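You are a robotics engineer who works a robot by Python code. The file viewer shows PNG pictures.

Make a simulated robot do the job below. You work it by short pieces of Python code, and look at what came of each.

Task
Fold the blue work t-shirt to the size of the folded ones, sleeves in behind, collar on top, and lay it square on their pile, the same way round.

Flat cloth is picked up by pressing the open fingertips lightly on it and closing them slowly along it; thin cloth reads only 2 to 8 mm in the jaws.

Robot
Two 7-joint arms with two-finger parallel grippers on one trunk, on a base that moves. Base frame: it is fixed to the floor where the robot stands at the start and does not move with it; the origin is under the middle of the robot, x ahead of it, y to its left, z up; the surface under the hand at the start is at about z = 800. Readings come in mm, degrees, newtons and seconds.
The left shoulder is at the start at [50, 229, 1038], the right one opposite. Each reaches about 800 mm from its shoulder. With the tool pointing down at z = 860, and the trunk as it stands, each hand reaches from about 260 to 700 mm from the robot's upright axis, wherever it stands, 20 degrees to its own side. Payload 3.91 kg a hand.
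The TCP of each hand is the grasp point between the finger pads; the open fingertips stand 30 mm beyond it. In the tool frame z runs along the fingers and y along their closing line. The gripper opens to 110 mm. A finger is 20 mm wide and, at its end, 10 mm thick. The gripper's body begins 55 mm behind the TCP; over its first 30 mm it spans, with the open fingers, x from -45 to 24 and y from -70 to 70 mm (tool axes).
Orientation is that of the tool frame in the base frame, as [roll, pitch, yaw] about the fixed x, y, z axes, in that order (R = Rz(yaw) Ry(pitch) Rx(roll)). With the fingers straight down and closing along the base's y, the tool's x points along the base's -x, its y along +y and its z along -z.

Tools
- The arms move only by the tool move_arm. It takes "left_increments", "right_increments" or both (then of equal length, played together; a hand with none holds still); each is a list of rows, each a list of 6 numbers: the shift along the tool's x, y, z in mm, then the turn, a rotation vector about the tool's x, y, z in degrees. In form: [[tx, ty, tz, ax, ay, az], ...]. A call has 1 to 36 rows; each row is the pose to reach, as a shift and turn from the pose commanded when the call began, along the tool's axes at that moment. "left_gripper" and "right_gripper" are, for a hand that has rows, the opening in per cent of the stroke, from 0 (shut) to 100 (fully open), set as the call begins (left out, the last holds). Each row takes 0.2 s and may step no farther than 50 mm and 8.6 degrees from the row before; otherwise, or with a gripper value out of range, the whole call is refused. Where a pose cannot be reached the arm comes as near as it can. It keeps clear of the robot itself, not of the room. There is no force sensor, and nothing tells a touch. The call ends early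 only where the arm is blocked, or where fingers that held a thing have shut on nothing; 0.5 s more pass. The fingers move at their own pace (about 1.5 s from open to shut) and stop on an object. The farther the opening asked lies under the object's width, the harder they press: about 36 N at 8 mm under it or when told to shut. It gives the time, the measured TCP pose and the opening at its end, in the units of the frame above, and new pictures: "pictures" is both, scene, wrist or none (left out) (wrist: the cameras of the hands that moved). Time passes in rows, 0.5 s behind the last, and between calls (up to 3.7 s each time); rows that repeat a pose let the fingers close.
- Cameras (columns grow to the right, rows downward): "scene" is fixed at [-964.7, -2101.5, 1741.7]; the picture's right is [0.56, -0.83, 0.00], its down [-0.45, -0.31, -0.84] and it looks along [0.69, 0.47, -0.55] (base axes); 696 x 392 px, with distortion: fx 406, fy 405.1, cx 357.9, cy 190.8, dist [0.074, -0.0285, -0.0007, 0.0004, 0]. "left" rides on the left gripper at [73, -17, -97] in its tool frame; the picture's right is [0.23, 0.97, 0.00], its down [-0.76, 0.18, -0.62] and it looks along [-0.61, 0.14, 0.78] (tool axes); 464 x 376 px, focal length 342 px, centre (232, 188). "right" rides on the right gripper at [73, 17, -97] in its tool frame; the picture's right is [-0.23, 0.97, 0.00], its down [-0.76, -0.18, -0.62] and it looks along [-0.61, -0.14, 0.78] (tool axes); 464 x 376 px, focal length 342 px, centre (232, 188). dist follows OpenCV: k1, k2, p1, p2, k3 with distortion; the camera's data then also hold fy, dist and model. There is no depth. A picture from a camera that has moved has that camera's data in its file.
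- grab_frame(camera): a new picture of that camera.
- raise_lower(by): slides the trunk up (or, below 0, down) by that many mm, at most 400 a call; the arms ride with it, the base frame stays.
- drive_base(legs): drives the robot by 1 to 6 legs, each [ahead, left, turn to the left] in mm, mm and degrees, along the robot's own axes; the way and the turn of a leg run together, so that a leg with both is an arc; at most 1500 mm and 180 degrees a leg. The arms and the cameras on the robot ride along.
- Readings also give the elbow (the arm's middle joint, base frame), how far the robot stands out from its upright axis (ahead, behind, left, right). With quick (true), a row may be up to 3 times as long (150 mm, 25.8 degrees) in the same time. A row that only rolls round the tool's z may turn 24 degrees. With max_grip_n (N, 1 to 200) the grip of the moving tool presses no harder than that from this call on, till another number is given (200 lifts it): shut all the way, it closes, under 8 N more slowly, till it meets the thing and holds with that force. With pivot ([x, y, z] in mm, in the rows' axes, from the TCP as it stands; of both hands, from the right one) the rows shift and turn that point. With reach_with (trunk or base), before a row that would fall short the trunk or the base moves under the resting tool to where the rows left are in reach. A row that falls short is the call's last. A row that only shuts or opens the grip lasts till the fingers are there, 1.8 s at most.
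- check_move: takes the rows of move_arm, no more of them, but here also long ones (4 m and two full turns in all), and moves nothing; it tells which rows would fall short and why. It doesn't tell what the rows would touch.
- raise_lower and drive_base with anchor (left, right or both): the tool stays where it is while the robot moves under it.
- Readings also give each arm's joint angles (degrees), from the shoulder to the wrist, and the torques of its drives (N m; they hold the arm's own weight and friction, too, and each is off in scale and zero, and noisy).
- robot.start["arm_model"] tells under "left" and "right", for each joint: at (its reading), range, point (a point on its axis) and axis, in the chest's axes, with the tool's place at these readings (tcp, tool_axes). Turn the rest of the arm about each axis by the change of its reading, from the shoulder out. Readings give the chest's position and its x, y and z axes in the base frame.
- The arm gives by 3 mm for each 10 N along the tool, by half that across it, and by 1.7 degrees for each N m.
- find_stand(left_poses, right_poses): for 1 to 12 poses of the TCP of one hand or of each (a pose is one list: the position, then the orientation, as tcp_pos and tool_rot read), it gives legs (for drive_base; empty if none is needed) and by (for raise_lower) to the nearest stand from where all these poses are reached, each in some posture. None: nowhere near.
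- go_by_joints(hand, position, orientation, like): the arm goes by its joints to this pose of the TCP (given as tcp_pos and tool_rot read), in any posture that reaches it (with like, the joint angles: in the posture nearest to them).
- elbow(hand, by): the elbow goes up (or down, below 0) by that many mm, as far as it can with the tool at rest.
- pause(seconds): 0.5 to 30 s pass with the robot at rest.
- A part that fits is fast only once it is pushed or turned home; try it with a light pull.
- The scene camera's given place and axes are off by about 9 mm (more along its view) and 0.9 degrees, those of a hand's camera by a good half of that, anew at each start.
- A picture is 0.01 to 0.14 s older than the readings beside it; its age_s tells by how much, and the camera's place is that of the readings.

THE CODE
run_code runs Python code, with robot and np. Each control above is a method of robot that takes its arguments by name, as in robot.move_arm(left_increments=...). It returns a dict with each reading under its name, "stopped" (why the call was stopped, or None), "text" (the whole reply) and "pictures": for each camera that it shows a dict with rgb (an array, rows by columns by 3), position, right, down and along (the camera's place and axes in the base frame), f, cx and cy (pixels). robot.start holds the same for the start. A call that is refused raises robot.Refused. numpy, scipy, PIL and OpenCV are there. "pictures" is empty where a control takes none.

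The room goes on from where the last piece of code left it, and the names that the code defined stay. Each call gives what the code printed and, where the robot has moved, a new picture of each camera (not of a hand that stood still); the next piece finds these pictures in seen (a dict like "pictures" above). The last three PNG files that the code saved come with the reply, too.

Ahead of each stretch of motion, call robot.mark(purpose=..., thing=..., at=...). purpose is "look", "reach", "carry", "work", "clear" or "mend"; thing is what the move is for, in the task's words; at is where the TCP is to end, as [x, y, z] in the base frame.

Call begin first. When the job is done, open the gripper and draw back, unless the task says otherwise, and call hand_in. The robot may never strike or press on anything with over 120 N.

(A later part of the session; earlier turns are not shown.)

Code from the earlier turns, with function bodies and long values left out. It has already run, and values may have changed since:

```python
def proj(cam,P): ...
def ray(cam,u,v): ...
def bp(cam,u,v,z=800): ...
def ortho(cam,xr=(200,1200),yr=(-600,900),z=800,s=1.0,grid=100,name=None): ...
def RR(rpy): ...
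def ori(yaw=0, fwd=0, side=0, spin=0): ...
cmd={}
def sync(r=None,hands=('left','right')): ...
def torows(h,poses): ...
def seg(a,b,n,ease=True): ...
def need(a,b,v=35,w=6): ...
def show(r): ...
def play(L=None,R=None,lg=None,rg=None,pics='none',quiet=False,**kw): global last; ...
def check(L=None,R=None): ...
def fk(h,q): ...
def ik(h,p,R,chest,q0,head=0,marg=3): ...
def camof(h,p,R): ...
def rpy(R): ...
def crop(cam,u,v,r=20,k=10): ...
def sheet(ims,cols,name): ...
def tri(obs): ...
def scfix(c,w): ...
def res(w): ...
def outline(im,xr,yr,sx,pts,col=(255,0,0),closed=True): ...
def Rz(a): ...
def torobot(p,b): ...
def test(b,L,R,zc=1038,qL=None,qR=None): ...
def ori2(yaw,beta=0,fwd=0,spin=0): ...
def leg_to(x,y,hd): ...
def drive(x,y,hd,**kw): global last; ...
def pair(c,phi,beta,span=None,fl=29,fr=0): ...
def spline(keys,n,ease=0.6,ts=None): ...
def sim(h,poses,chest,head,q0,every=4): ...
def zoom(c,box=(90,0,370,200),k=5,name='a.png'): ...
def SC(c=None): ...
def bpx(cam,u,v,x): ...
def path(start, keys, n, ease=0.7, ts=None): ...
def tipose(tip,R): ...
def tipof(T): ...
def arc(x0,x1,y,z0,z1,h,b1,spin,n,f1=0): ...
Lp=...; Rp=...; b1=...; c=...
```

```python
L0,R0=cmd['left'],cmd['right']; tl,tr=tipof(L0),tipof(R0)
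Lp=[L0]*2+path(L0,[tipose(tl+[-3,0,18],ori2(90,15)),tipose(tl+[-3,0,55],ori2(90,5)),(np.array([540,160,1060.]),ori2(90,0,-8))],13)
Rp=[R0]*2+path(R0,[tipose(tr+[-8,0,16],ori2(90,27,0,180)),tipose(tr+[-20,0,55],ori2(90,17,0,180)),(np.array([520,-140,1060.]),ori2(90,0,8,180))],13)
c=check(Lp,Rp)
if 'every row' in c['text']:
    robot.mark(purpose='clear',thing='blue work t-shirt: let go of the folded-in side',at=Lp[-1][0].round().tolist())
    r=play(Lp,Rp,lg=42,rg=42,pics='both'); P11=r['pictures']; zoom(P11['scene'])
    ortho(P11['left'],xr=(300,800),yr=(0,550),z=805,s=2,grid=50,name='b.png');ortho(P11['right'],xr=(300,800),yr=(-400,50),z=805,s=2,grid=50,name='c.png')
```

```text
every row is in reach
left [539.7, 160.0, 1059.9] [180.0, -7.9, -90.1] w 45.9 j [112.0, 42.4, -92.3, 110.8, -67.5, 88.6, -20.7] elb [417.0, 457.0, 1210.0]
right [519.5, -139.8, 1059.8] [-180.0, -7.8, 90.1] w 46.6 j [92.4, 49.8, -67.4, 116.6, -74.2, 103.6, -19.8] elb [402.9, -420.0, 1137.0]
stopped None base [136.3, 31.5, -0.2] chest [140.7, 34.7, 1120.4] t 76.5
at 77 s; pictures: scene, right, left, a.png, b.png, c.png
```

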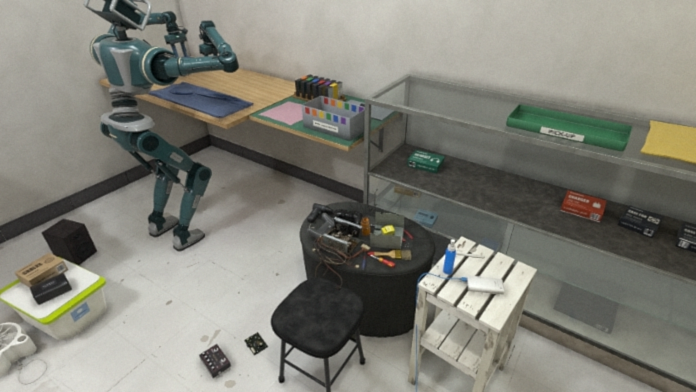

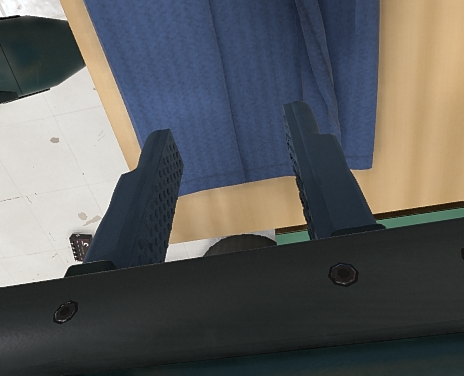

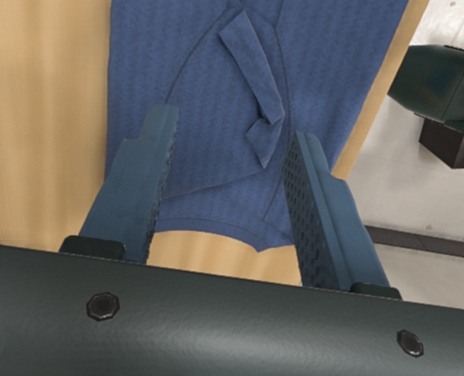

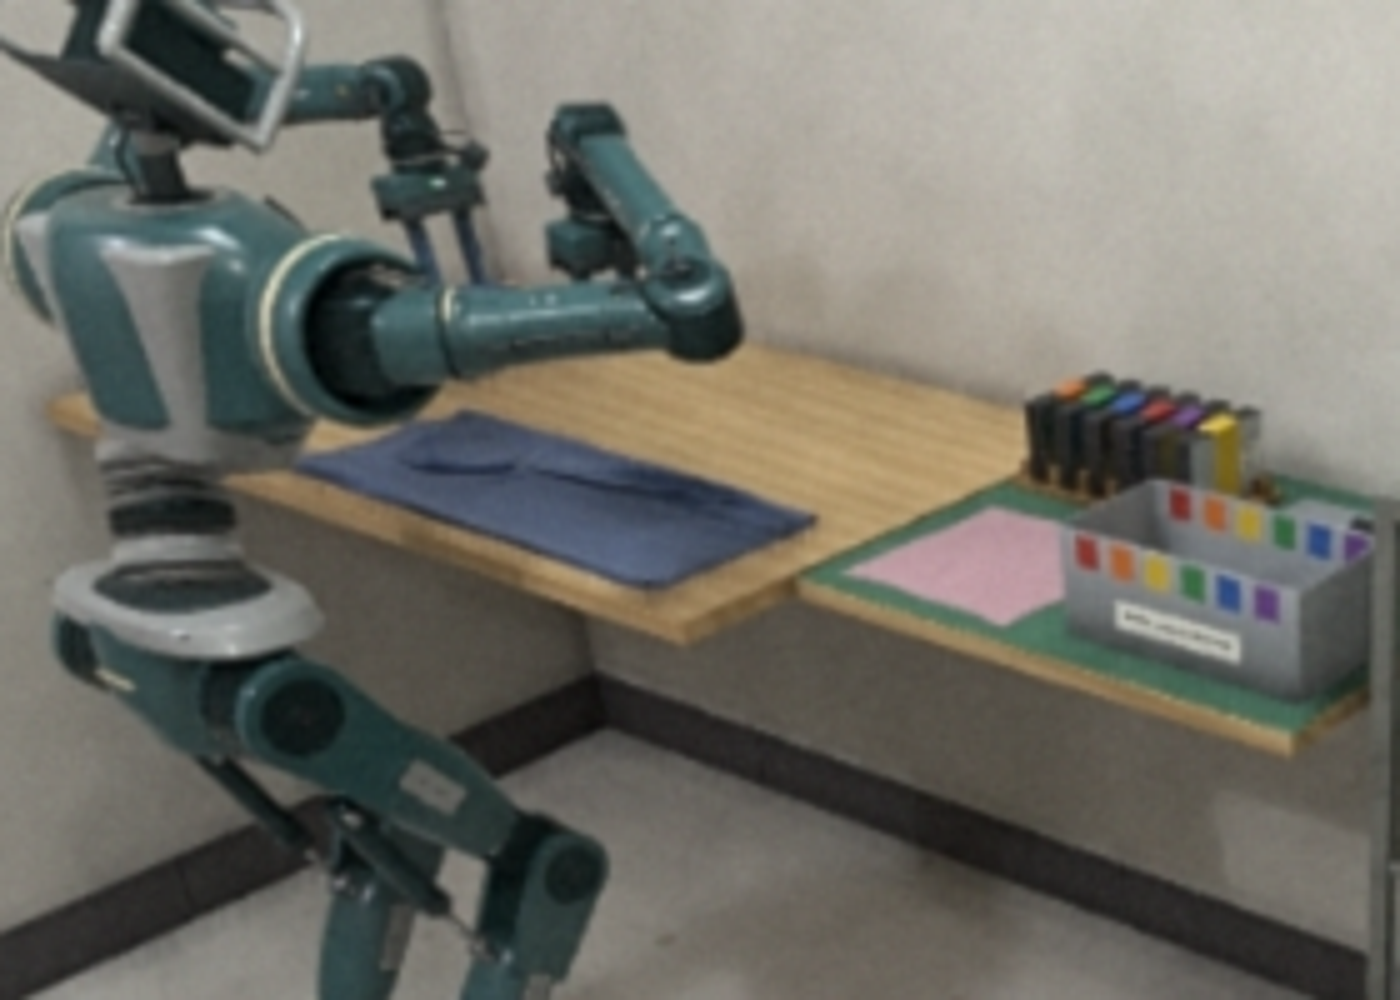

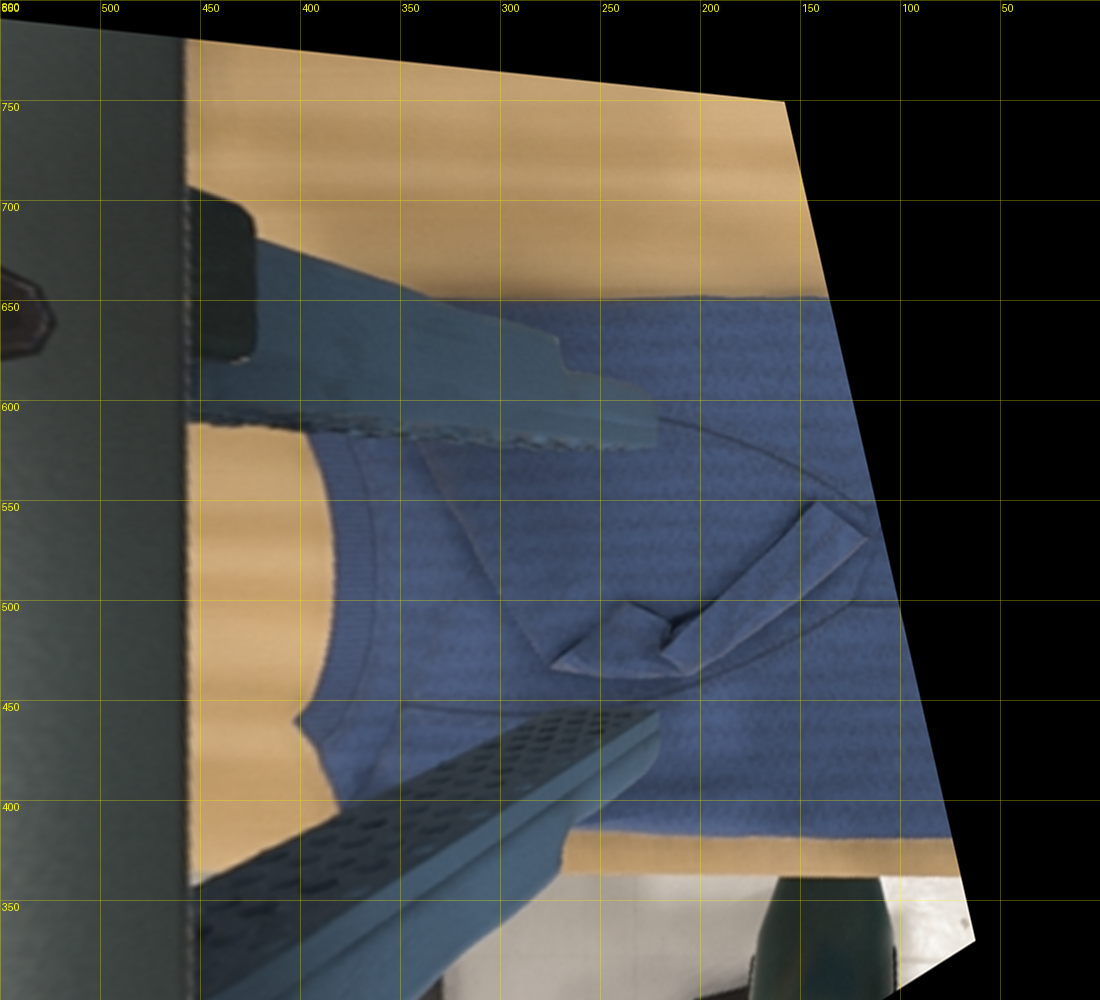

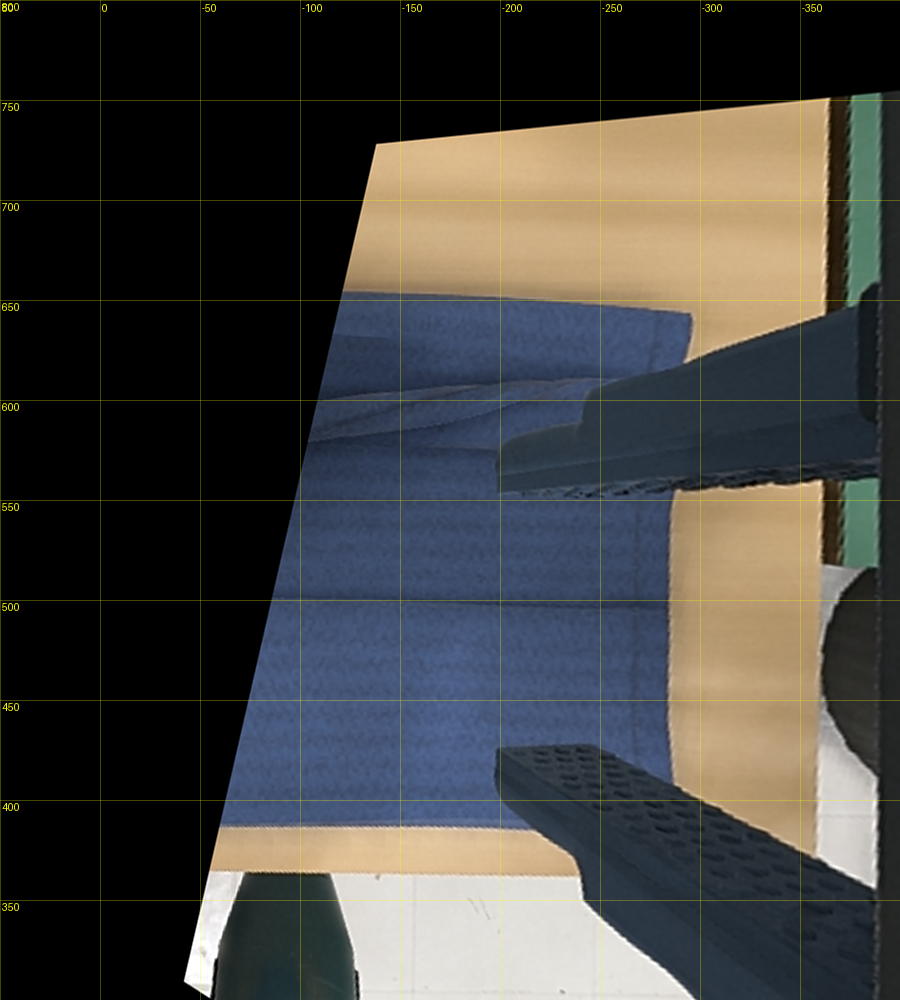

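```python
PC=np.array([838,617.]); PH=9.5
def pp(a,l,z): return np.r_[PC+Rz(PH).apply([a,l,0])[:2],z]
def fs(L,R):
    t=robot.find_stand(left_poses=[list(map(float,p))+rpy(q) for p,q in L] if L else None,right_poses=[list(map(float,p))+rpy(q) for p,q in R] if R else None)['text'].replace('\n',' ')
    return t
for a in (100,130,160):
  for be in (70,90):
    print('hang',a,be,fs([(pp(a,100,1190),ori2(90+PH,be))],[(pp(a,-100,1190),ori2(90+PH,be,0,180))]))
for a in (100,130,160):
  for tl in (40,55):
    print('far low',a,tl,fs([(pp(a,115,870),ori(PH,tl))],[(pp(a,-115,870),ori(PH,tl))]))
print('near low',fs([(pp(-150,100,870),ori2(90+PH,40))],[(pp(-150,-100,870),ori2(90+PH,40,0,180))]))
print('near low vertical',fs([(pp(-130,100,880),ori2(90+PH,0))],[(pp(-130,-100,880),ori2(90+PH,0,0,180))]))
```

```text
hang 100 70 legs: None by: None
hang 100 90 legs: [[75.0, 450.0, 0.0]] by: 0.0
hang 130 70 legs: None by: None
hang 130 90 legs: None by: None
hang 160 70 legs: None by: None
hang 160 90 legs: None by: None
far low 100 40 legs: None by: None
far low 100 55 legs: None by: None
far low 130 40 legs: None by: None
far low 130 55 legs: None by: None
far low 160 40 legs: None by: None
far low 160 55 legs: None by: None
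near low legs: [[75.0, 375.0, 0.0]] by: 0.0
near low vertical legs: [[75.0, 450.0, 0.0]] by: 0.0
at 77 s; pictures: scene
```

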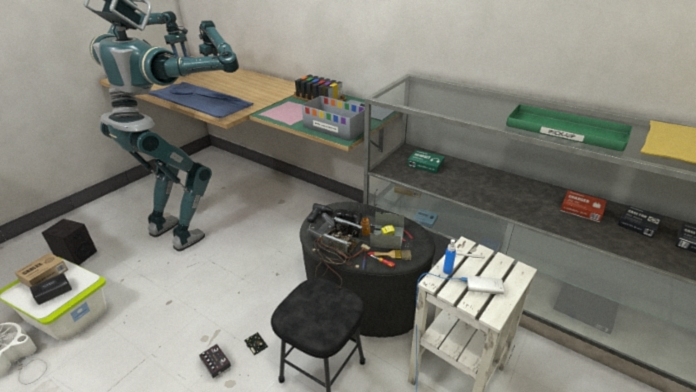

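```python
Ls=tipose([489,232,809.5],ori2(90)); Rs=tipose([601,-225,808.5],ori2(90,0,0,180))
Lp=path(cmd['left'],[(Ls[0]+[4,-4,30],Ls[1]),Ls],11,ease=1); Rp=path(cmd['right'],[(Rs[0]+[-3,4,30],Rs[1]),Rs],11,ease=1)
c=check(Lp,Rp)
if 'every row' in c['text']:
    robot.mark(purpose='mend',thing='blue work t-shirt: smooth the turned-back cuff and side edge',at=[425,218,842])
    r=play(Lp,Rp,lg=0,rg=0,pics='both')
```

```text
every row is in reach
left [488.8, 232.0, 840.0] [180.0, -0.3, -90.0] w 0.0 j [91.3, 53.7, -111.6, 125.7, -101.6, 72.7, -16.3] elb [390.1, 502.0, 1122.0]
right [600.6, -225.0, 839.1] [180.0, -0.2, 90.2] w 0.0 j [70.2, 52.7, -81.1, 100.0, -102.8, 85.1, -43.4] elb [382.0, -430.0, 1058.1]
stopped None base [136.3, 31.5, -0.2] chest [140.4, 34.8, 1124.4] t 79.1
at 79 s; pictures: scene, right, left
```

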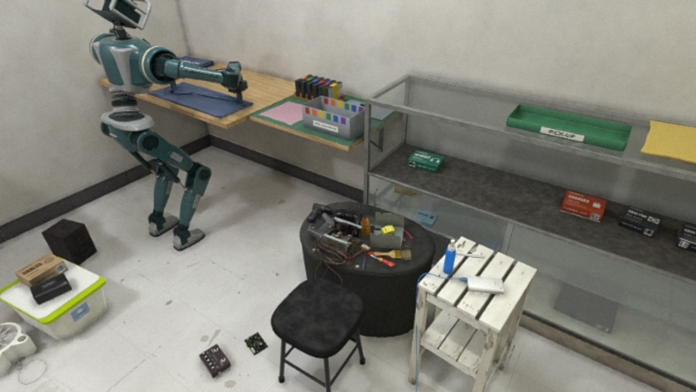

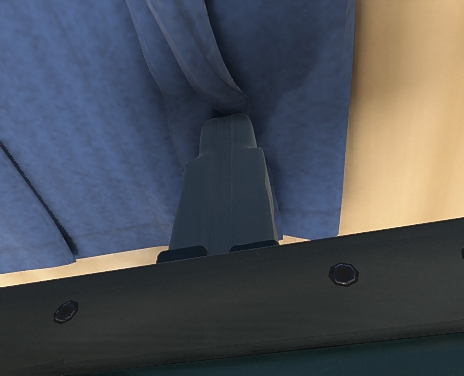

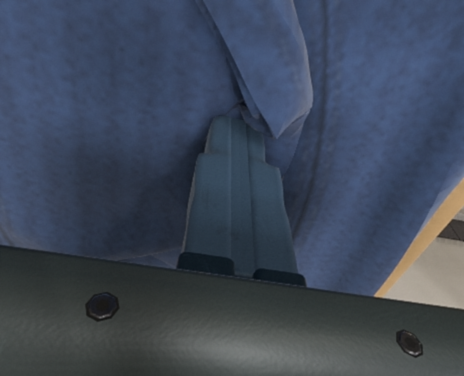

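```python
Lp=path(cmd['left'],[tipose([470,229,808.5],ori2(90)),tipose([440,224,808],ori2(90)),tipose([425,221,815],ori2(90)),tipose([425,205,880],ori2(90,0,-3)),(np.array([480,150,1000.]),ori2(90,0,-8))],14,ts=[0,2,4.5,6,9,13])
Rp=path(cmd['right'],[tipose([585,-225,807.5],ori2(90,0,0,180)),tipose([555,-225,807],ori2(90,0,0,180)),tipose([540,-225,814],ori2(90,0,0,180)),tipose([530,-205,880],ori2(90,0,3,180)),(np.array([520,-110,1000.]),ori2(90,0,8,180))],14,ts=[0,2,4.5,6,9,13])
c=check(Lp,Rp)
if 'every row' in c['text']:
    r=play(Lp,Rp,pics='both'); P12=r['pictures']; zoom(P12['scene'])
    ortho(P12['left'],xr=(300,800),yr=(0,550),z=805,s=2,grid=50,name='b.png');ortho(P12['right'],xr=(300,800),yr=(-400,50),z=805,s=2,grid=50,name='c.png')
```

```text
every row is in reach
left [479.2, 150.2, 999.5] [179.9, -7.8, -90.0] w 0.0 j [107.5, 45.3, -94.7, 126.9, -74.3, 81.2, -9.0] elb [414.2, 469.1, 1188.0]
right [520.0, -109.4, 1000.1] [-180.0, -7.8, 90.1] w 0.0 j [86.0, 46.5, -71.8, 119.4, -82.4, 97.2, -16.6] elb [417.1, -407.0, 1110.9]
stopped None base [136.3, 31.5, -0.2] chest [140.8, 34.8, 1120.0] t 82.7
at 83 s; pictures: scene, right, left, a.png, b.png, c.png
```

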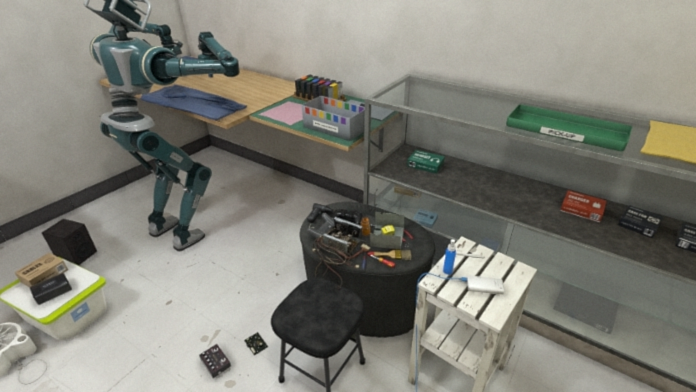

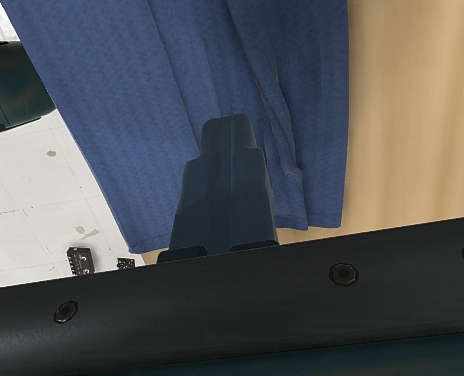

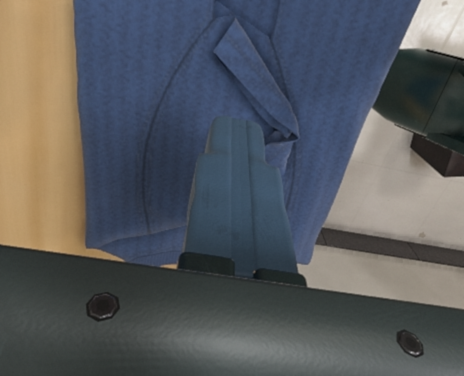

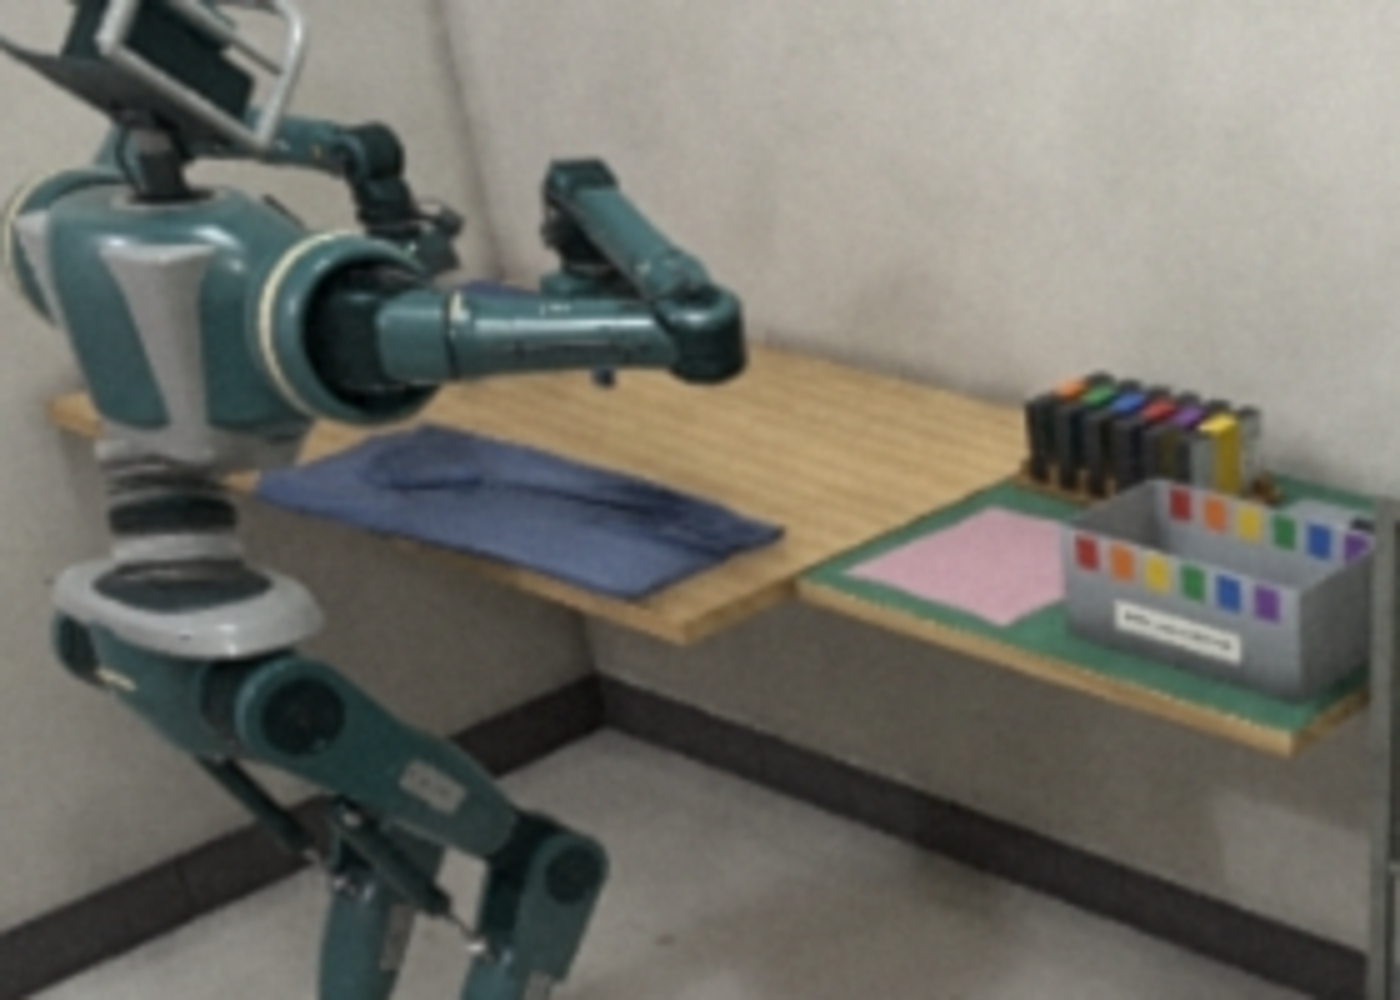

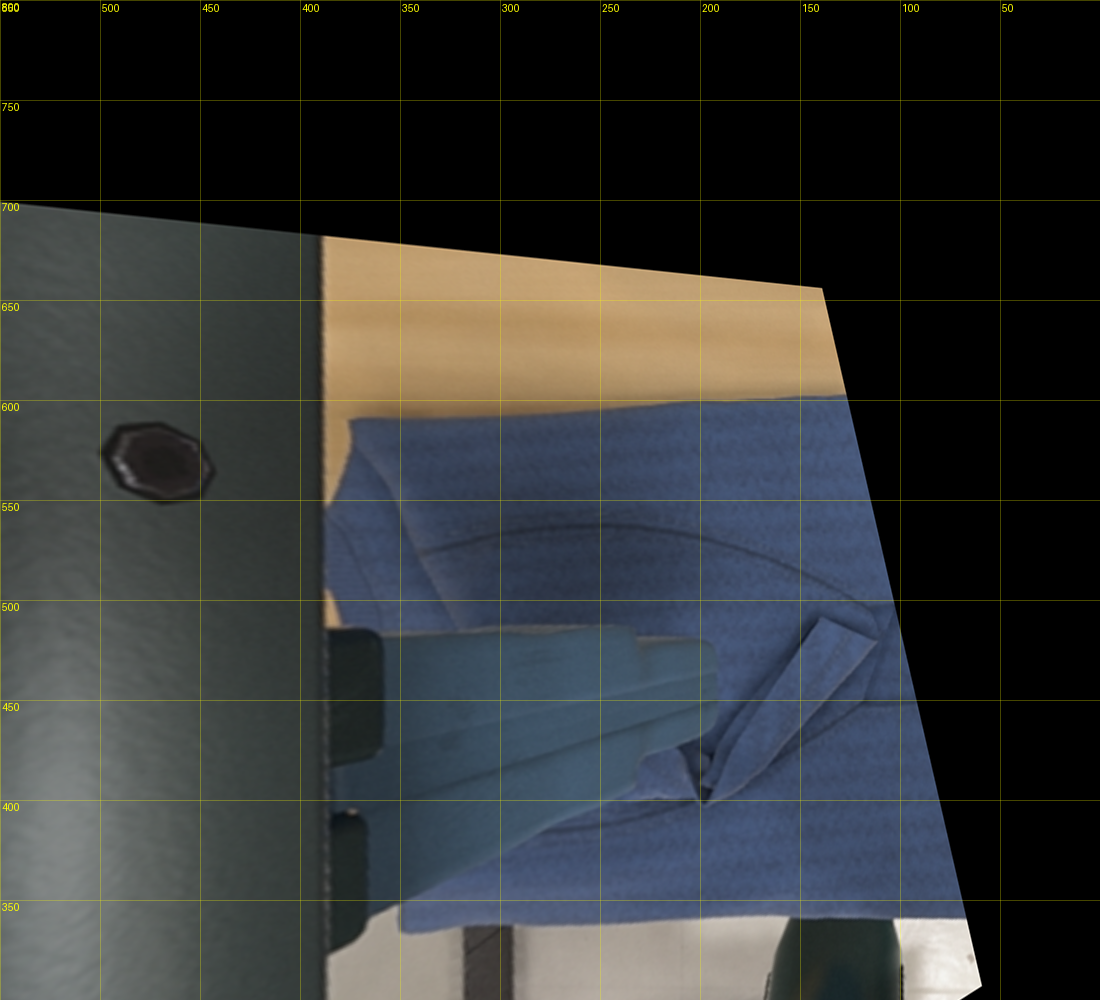

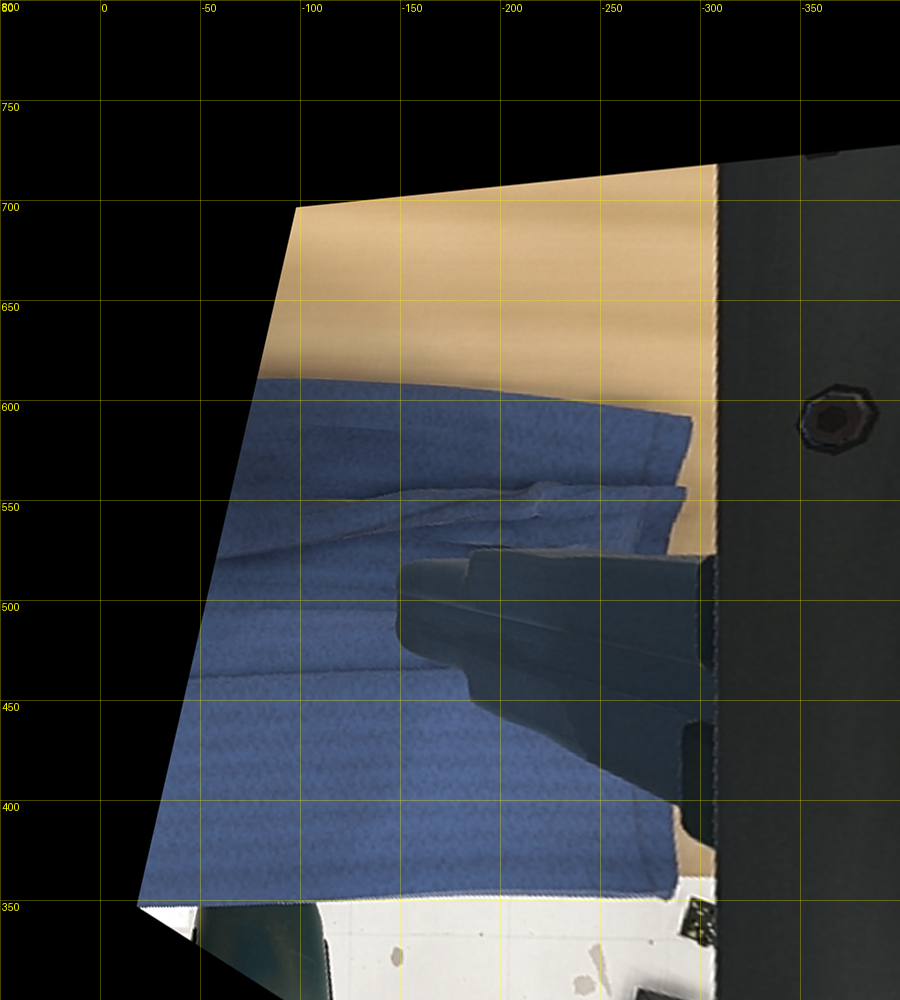

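```python
Y180=ori(180)
Ls=tipose([577,280,803.7],Y180); Rs=tipose([582,-195,805.5],Y180)
Lp=path(cmd['left'],[(Ls[0]+[-3,-4,35],ori(172)),Ls],15,ease=0.8); Rp=path(cmd['right'],[(Rs[0]+[-2,3,35],ori(188)),Rs],15,ease=0.8)
c=check(Lp,Rp)
if 'every row' in c['text']:
    robot.mark(purpose='mend',thing='blue work t-shirt: draw the strip back onto the table',at=[645,280,834])
    r=play(Lp,Rp,lg=100,rg=100,pics='both')
```

```text
every row is in reach
Traceback (most recent call last):
  File "code39", line 8, in <module>
    r=play(Lp,Rp,lg=100,rg=100,pics='both')
  File "code3", line 40, in play
    r=robot.move_arm(**a); last=r
Refused: row 8 steps farther than a row can; nothing moved
at 83 s; pictures: scene
```

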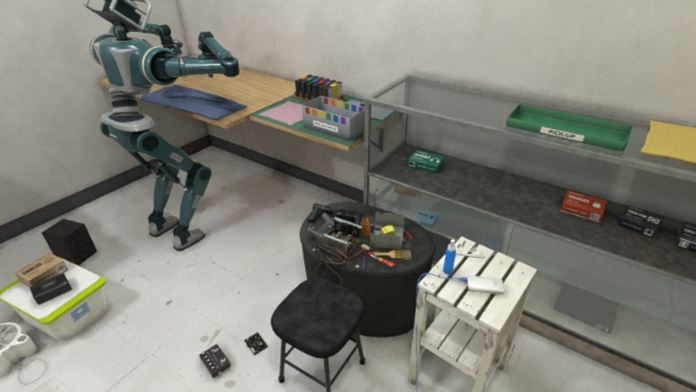

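```python
def okrows(h,Q):
    Q=[cmd[h]]+Q
    return all(np.linalg.norm(a[0]-b[0])<48 and np.degrees((a[1].inv()*b[1]).magnitude())<8.3 for a,b in zip(Q,Q[1:]))
def both(Lk,Rk,n,ease=0.8,ts=None):
    while True:
        Lp=path(cmd['left'],Lk,n,ease,ts); Rp=path(cmd['right'],Rk,n,ease,ts)
        if okrows('left',Lp) and okrows('right',Rp): return Lp,Rp
        n+=1
Lp,Rp=both([(Ls[0]+[-3,-4,35],ori(172)),Ls],[(Rs[0]+[-2,3,35],ori(188)),Rs],16)
r=play(Lp,Rp,lg=100,rg=100,pics='both')
```

```text
left [576.8, 280.0, 836.5] [180.0, 0.0, 0.1] w 109.9 j [94.1, 52.3, -113.1, 106.3, -93.2, 70.3, 54.3] elb [396.1, 496.9, 1128.0]
right [581.6, -195.1, 836.9] [179.9, -0.1, 0.1] w 109.9 j [71.0, 51.1, -83.2, 105.0, -103.6, 85.4, 53.5] elb [388.9, -424.1, 1054.8]
stopped None base [136.3, 31.5, -0.2] chest [139.9, 34.8, 1121.5] t 86.4
at 86 s; pictures: scene, right, left
```

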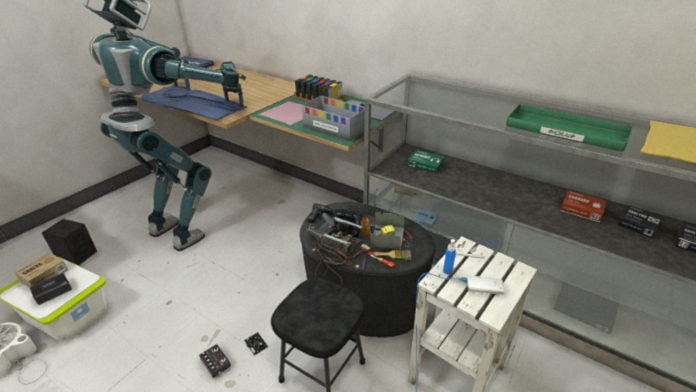

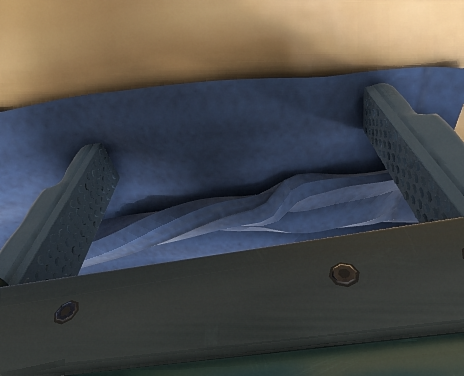

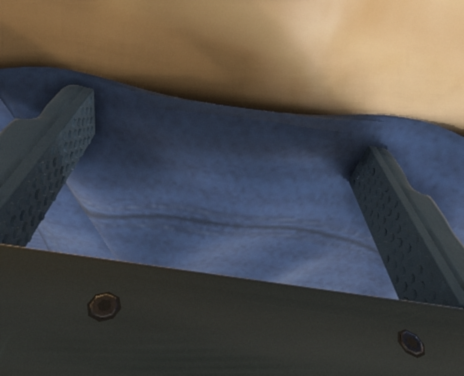

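```python
Lp,Rp=both([tipose([610,280,804],Y180),tipose([649,280,804],Y180),tipose([651,280,825],Y180),(np.array([660,215,1040.]),Y180)],
           [tipose([615,-195,805],Y180),tipose([654,-195,805],Y180),tipose([656,-195,826],Y180),(np.array([660,-150,1040.]),Y180)],16,ts=[0,3,6.5,8,14])
c=check(Lp,Rp)
if 'every row' in c['text']:
    r=play(Lp,Rp,pics='both'); P13=r['pictures']; zoom(P13['scene'])
    ortho(P13['left'],xr=(300,800),yr=(-100,550),z=805,s=2,grid=50,name='b.png');ortho(P13['right'],xr=(300,800),yr=(-400,200),z=805,s=2,grid=50,name='c.png')
```

```text
every row is in reach
left [660.0, 214.7, 1039.5] [180.0, 0.3, 0.1] w 109.9 j [109.9, 34.4, -101.1, 82.8, -73.6, 92.7, 47.4] elb [444.0, 422.1, 1211.1]
right [660.1, -150.2, 1040.2] [-179.7, 0.0, 0.1] w 109.9 j [96.4, 34.9, -80.1, 82.8, -86.2, 103.9, 48.7] elb [453.1, -355.9, 1156.0]
stopped None base [136.3, 31.5, -0.2] chest [140.8, 34.7, 1123.4] t 91.3
at 91 s; pictures: scene, right, left, a.png, b.png, c.png
```

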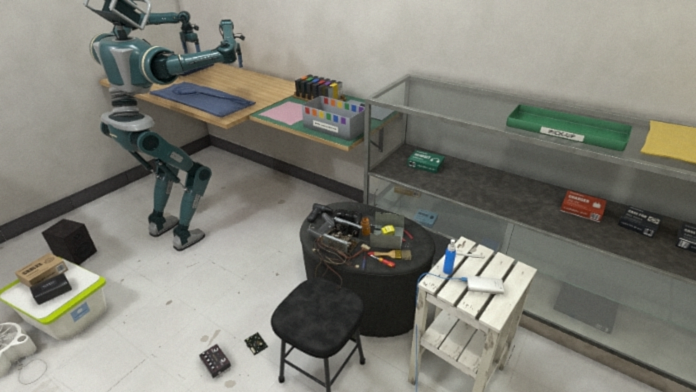

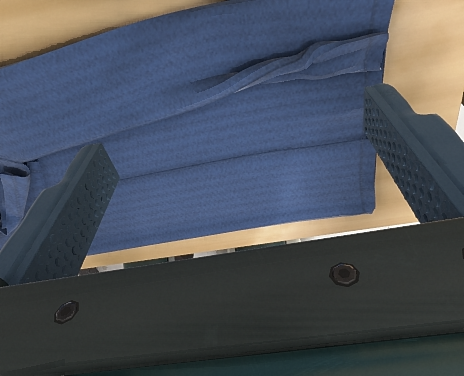

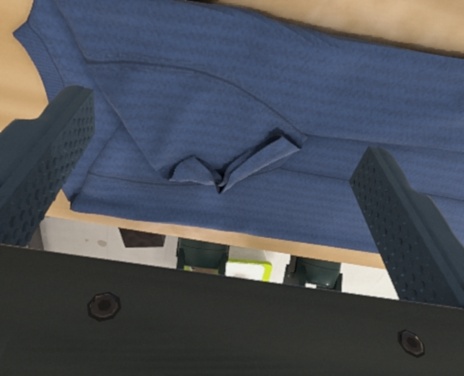

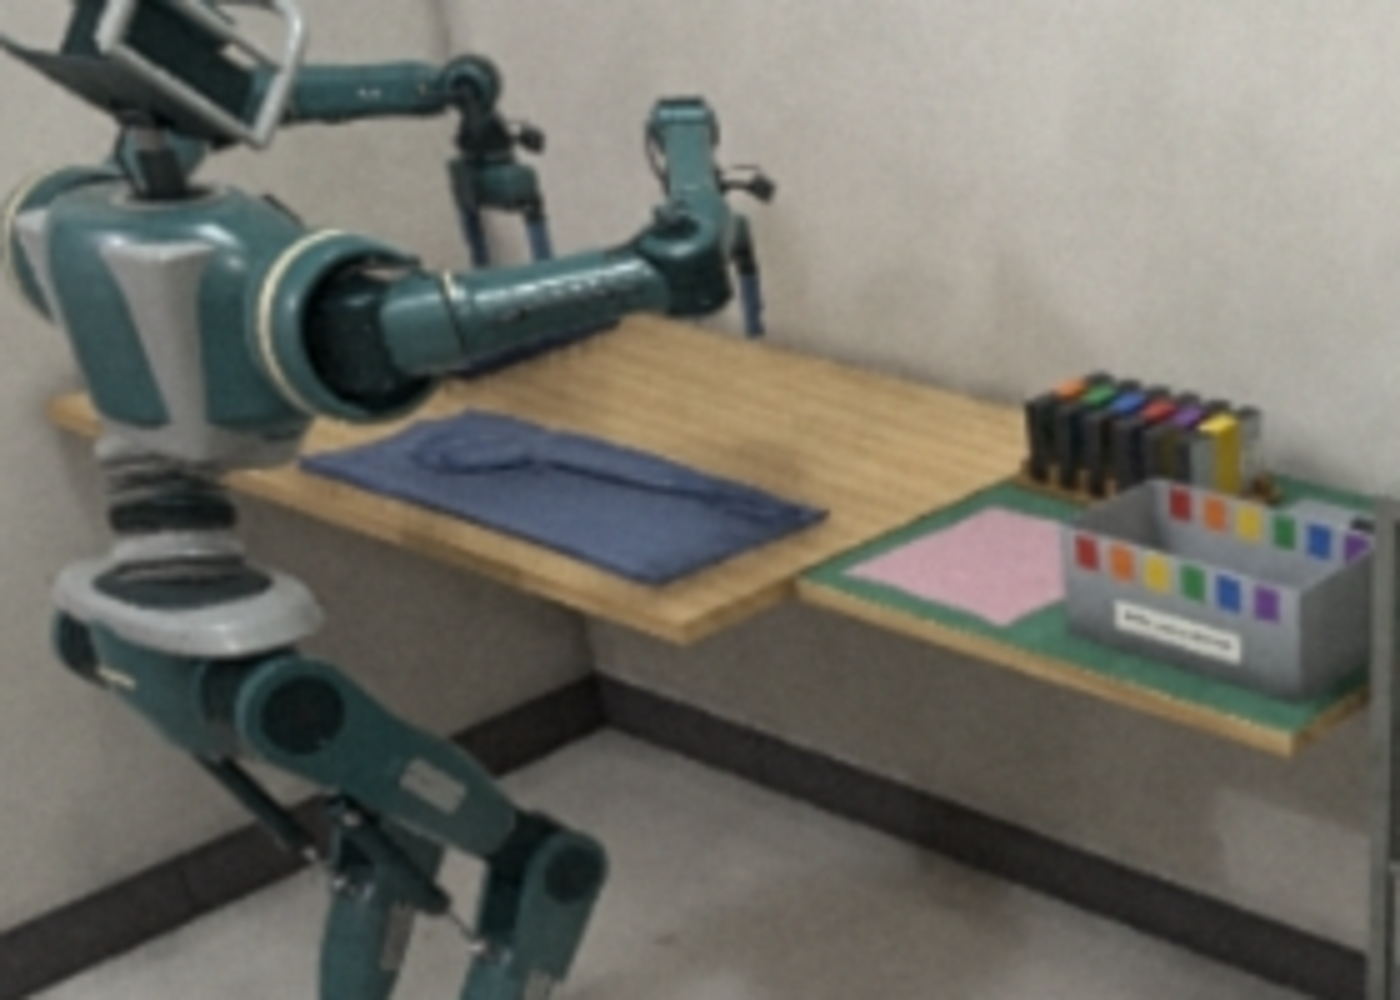

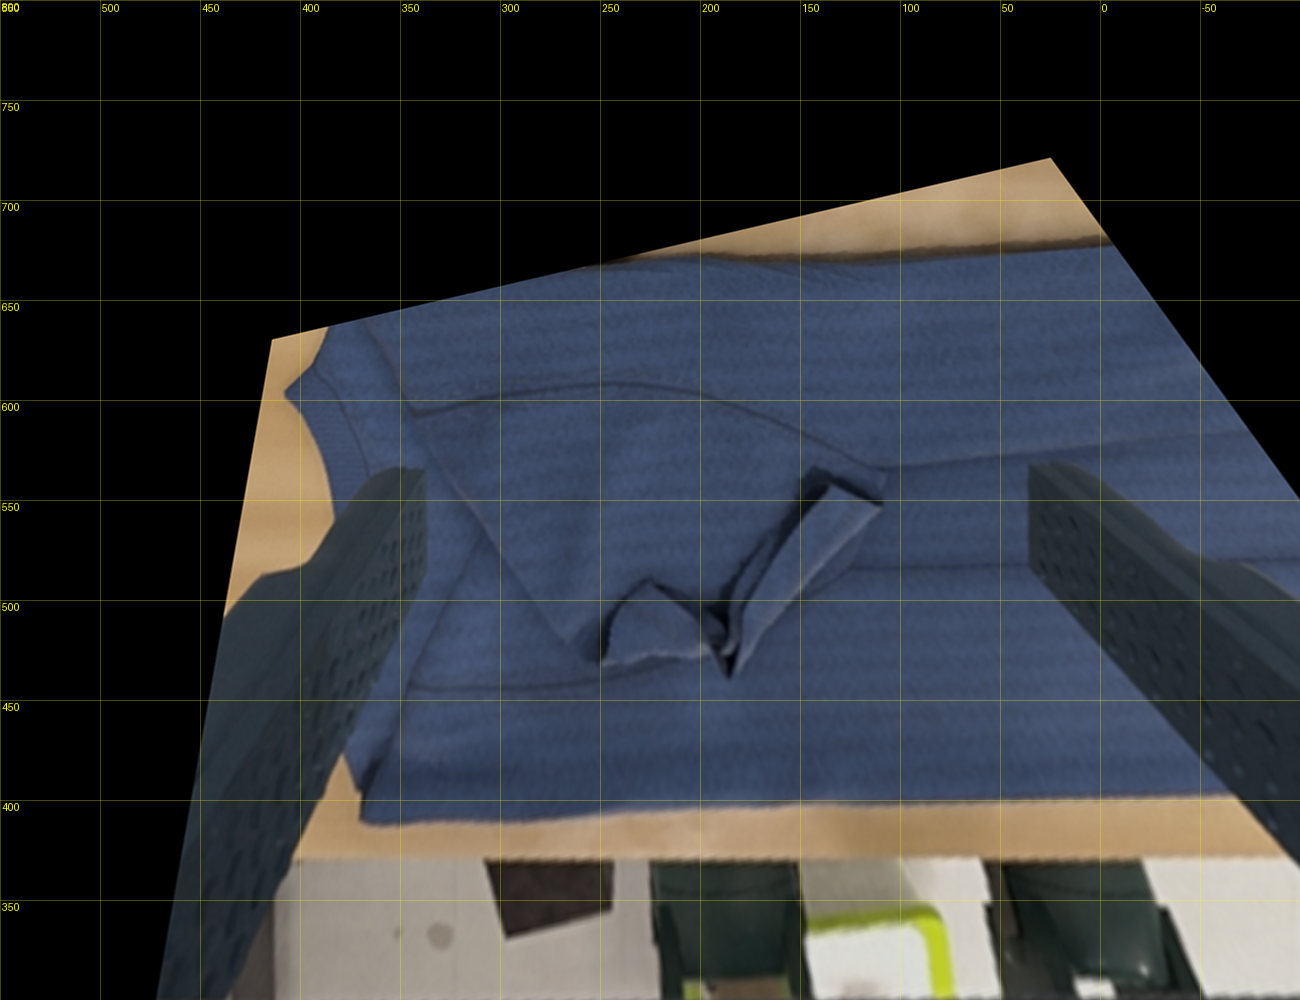

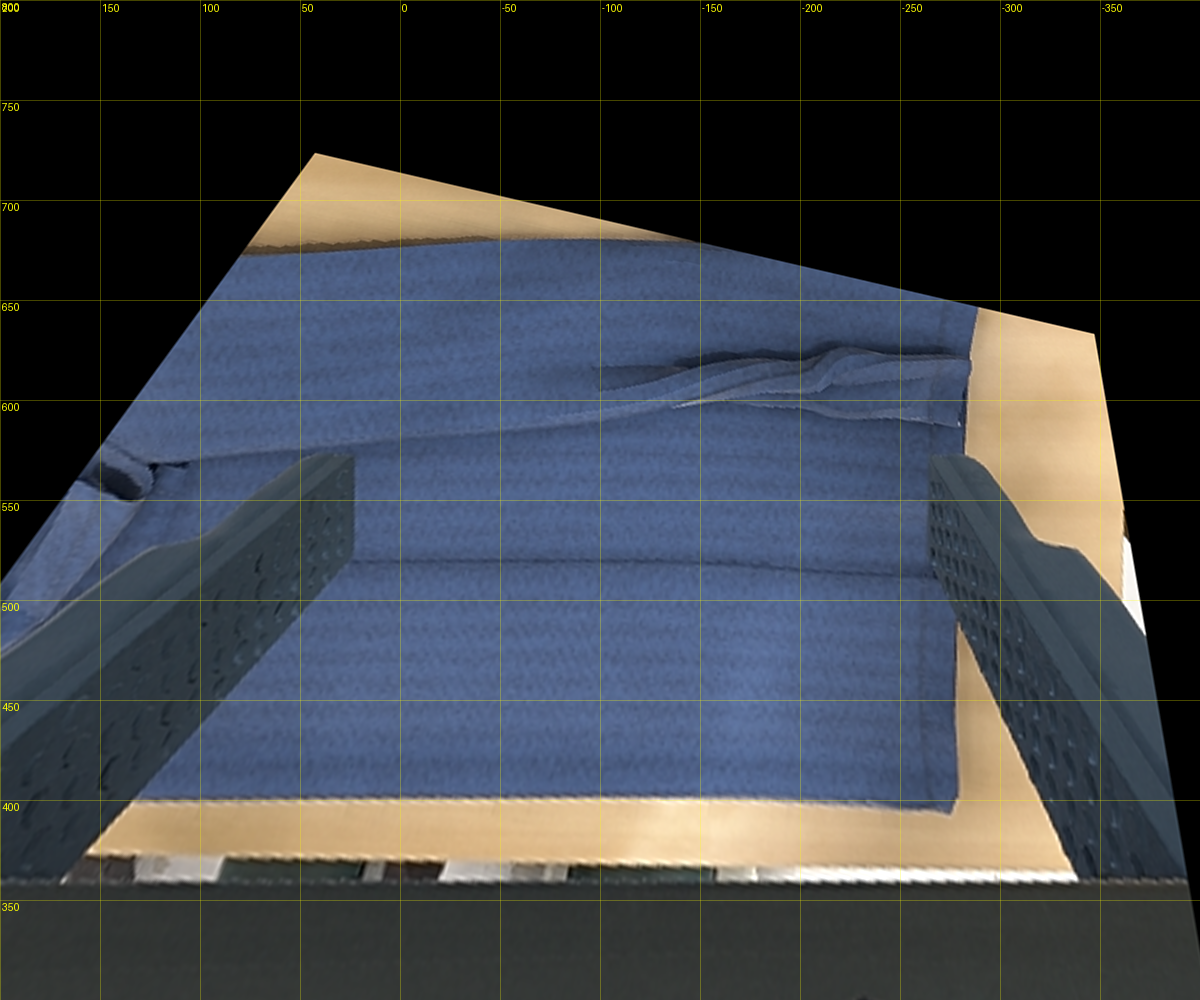

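```python
for b,y in (((145,-350,45),-245),((145,-5,45),330),((145,-5,45),70)):
    test(b,tipose([425,y,805],Y180),tipose([638,y,805],Y180),zc=1121,qL=[100,30,-100,110,-80,80,40],qR=[80,40,-80,100,-90,90,90])
robot.mark(purpose='reach',thing='blue work t-shirt: hem corners',at=[425,-247,837])
r=drive(145,-350,45)
```

```text
(145, -350, 45) left rob[272.0, -124.0, 835.0] e0/0 q[88, -10, -106, 99, -94, 75, 65] elb[351, 155, -15] | right rob[423.0, -274.0, 835.0] e0/0 q[72, 60, -86, 109, -102, 82, 94] elb[215, -487, -52]
(145, -5, 45) left rob[435.0, 39.0, 835.0] e0/0 q[90, 19, -108, 96, -92, 73, 32] elb[349, 313, -5] | right rob[585.0, -112.0, 835.0] e0/0 q[78, 16, -87, 56, -99, 84, 86] elb[348, -293, -60]
(145, -5, 45) left rob[251.0, -145.0, 835.0] e0/0 q[88, -15, -106, 97, -94, 75, 68] elb[344, 130, -16] | right rob[402.0, -296.0, 835.0] e0/0 q[71, 65, -86, 113, -102, 81, 93] elb[189, -503, -46]
leg [-141.  -365.4   45.2]
left [384.2, 155.0, 1039.3] [180.0, 0.3, 45.2] w 109.9 j [109.9, 34.4, -101.1, 82.8, -73.6, 92.7, 47.3] elb [85.1, 148.1, 1211.0]
right [642.9, -102.7, 1040.2] [-179.7, 0.0, 45.2] w 109.9 j [96.3, 34.9, -80.1, 82.9, -86.2, 103.8, 48.6] elb [643.1, -394.9, 1156.0]
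stopped None base [142.9, -339.5, 45.0] chest [145.3, -340.2, 1123.5] t 95.1
at 95 s; pictures: scene, right, left
```

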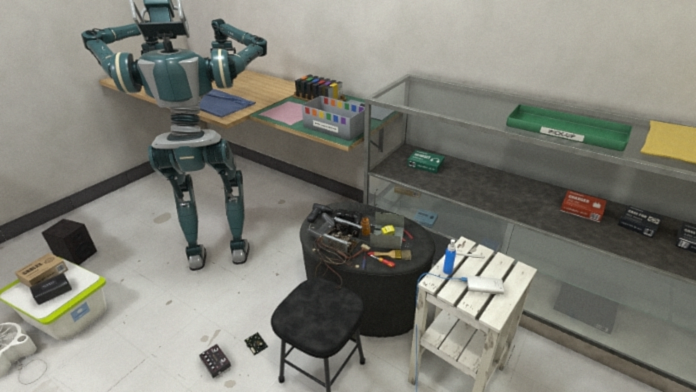

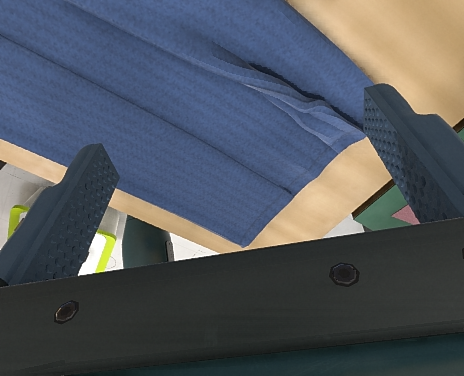

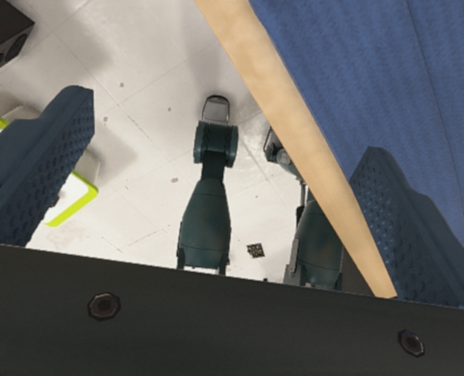

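```python
Ls=tipose([425,-247,835],Y180); Rs=tipose([638,-255,835],Y180)
Lp,Rp=both([(np.array([415,-130,980.]),ori(192)),Ls],[(np.array([645,-215,960.]),ori(192)),Rs],15)
c=check(Lp,Rp)
if 'every row' in c['text']:
    r=play(Lp,Rp,lg=38,rg=38,pics='both'); P14=r['pictures']
    ortho(P14['left'],xr=(340,520),yr=(-350,-150),z=805,s=4,grid=20,name='b.png');ortho(P14['right'],xr=(540,720),yr=(-350,-150),z=805,s=4,grid=20,name='c.png')
```

```text
every row is in reach
left [424.1, -247.0, 864.9] [179.7, 0.0, -0.2] w 41.8 j [95.4, -12.4, -106.1, 99.8, -87.4, 71.9, 65.9] elb [290.0, 6.9, 1146.1]
right [638.1, -255.5, 865.2] [179.9, 0.0, 0.1] w 41.8 j [76.1, 64.4, -86.3, 113.1, -99.0, 84.3, 93.9] elb [639.0, -553.8, 1088.2]
stopped None base [143.0, -339.7, 45.0] chest [145.4, -340.4, 1123.5] t 98.5
at 98 s; pictures: scene, right, left, b.png, c.png
```

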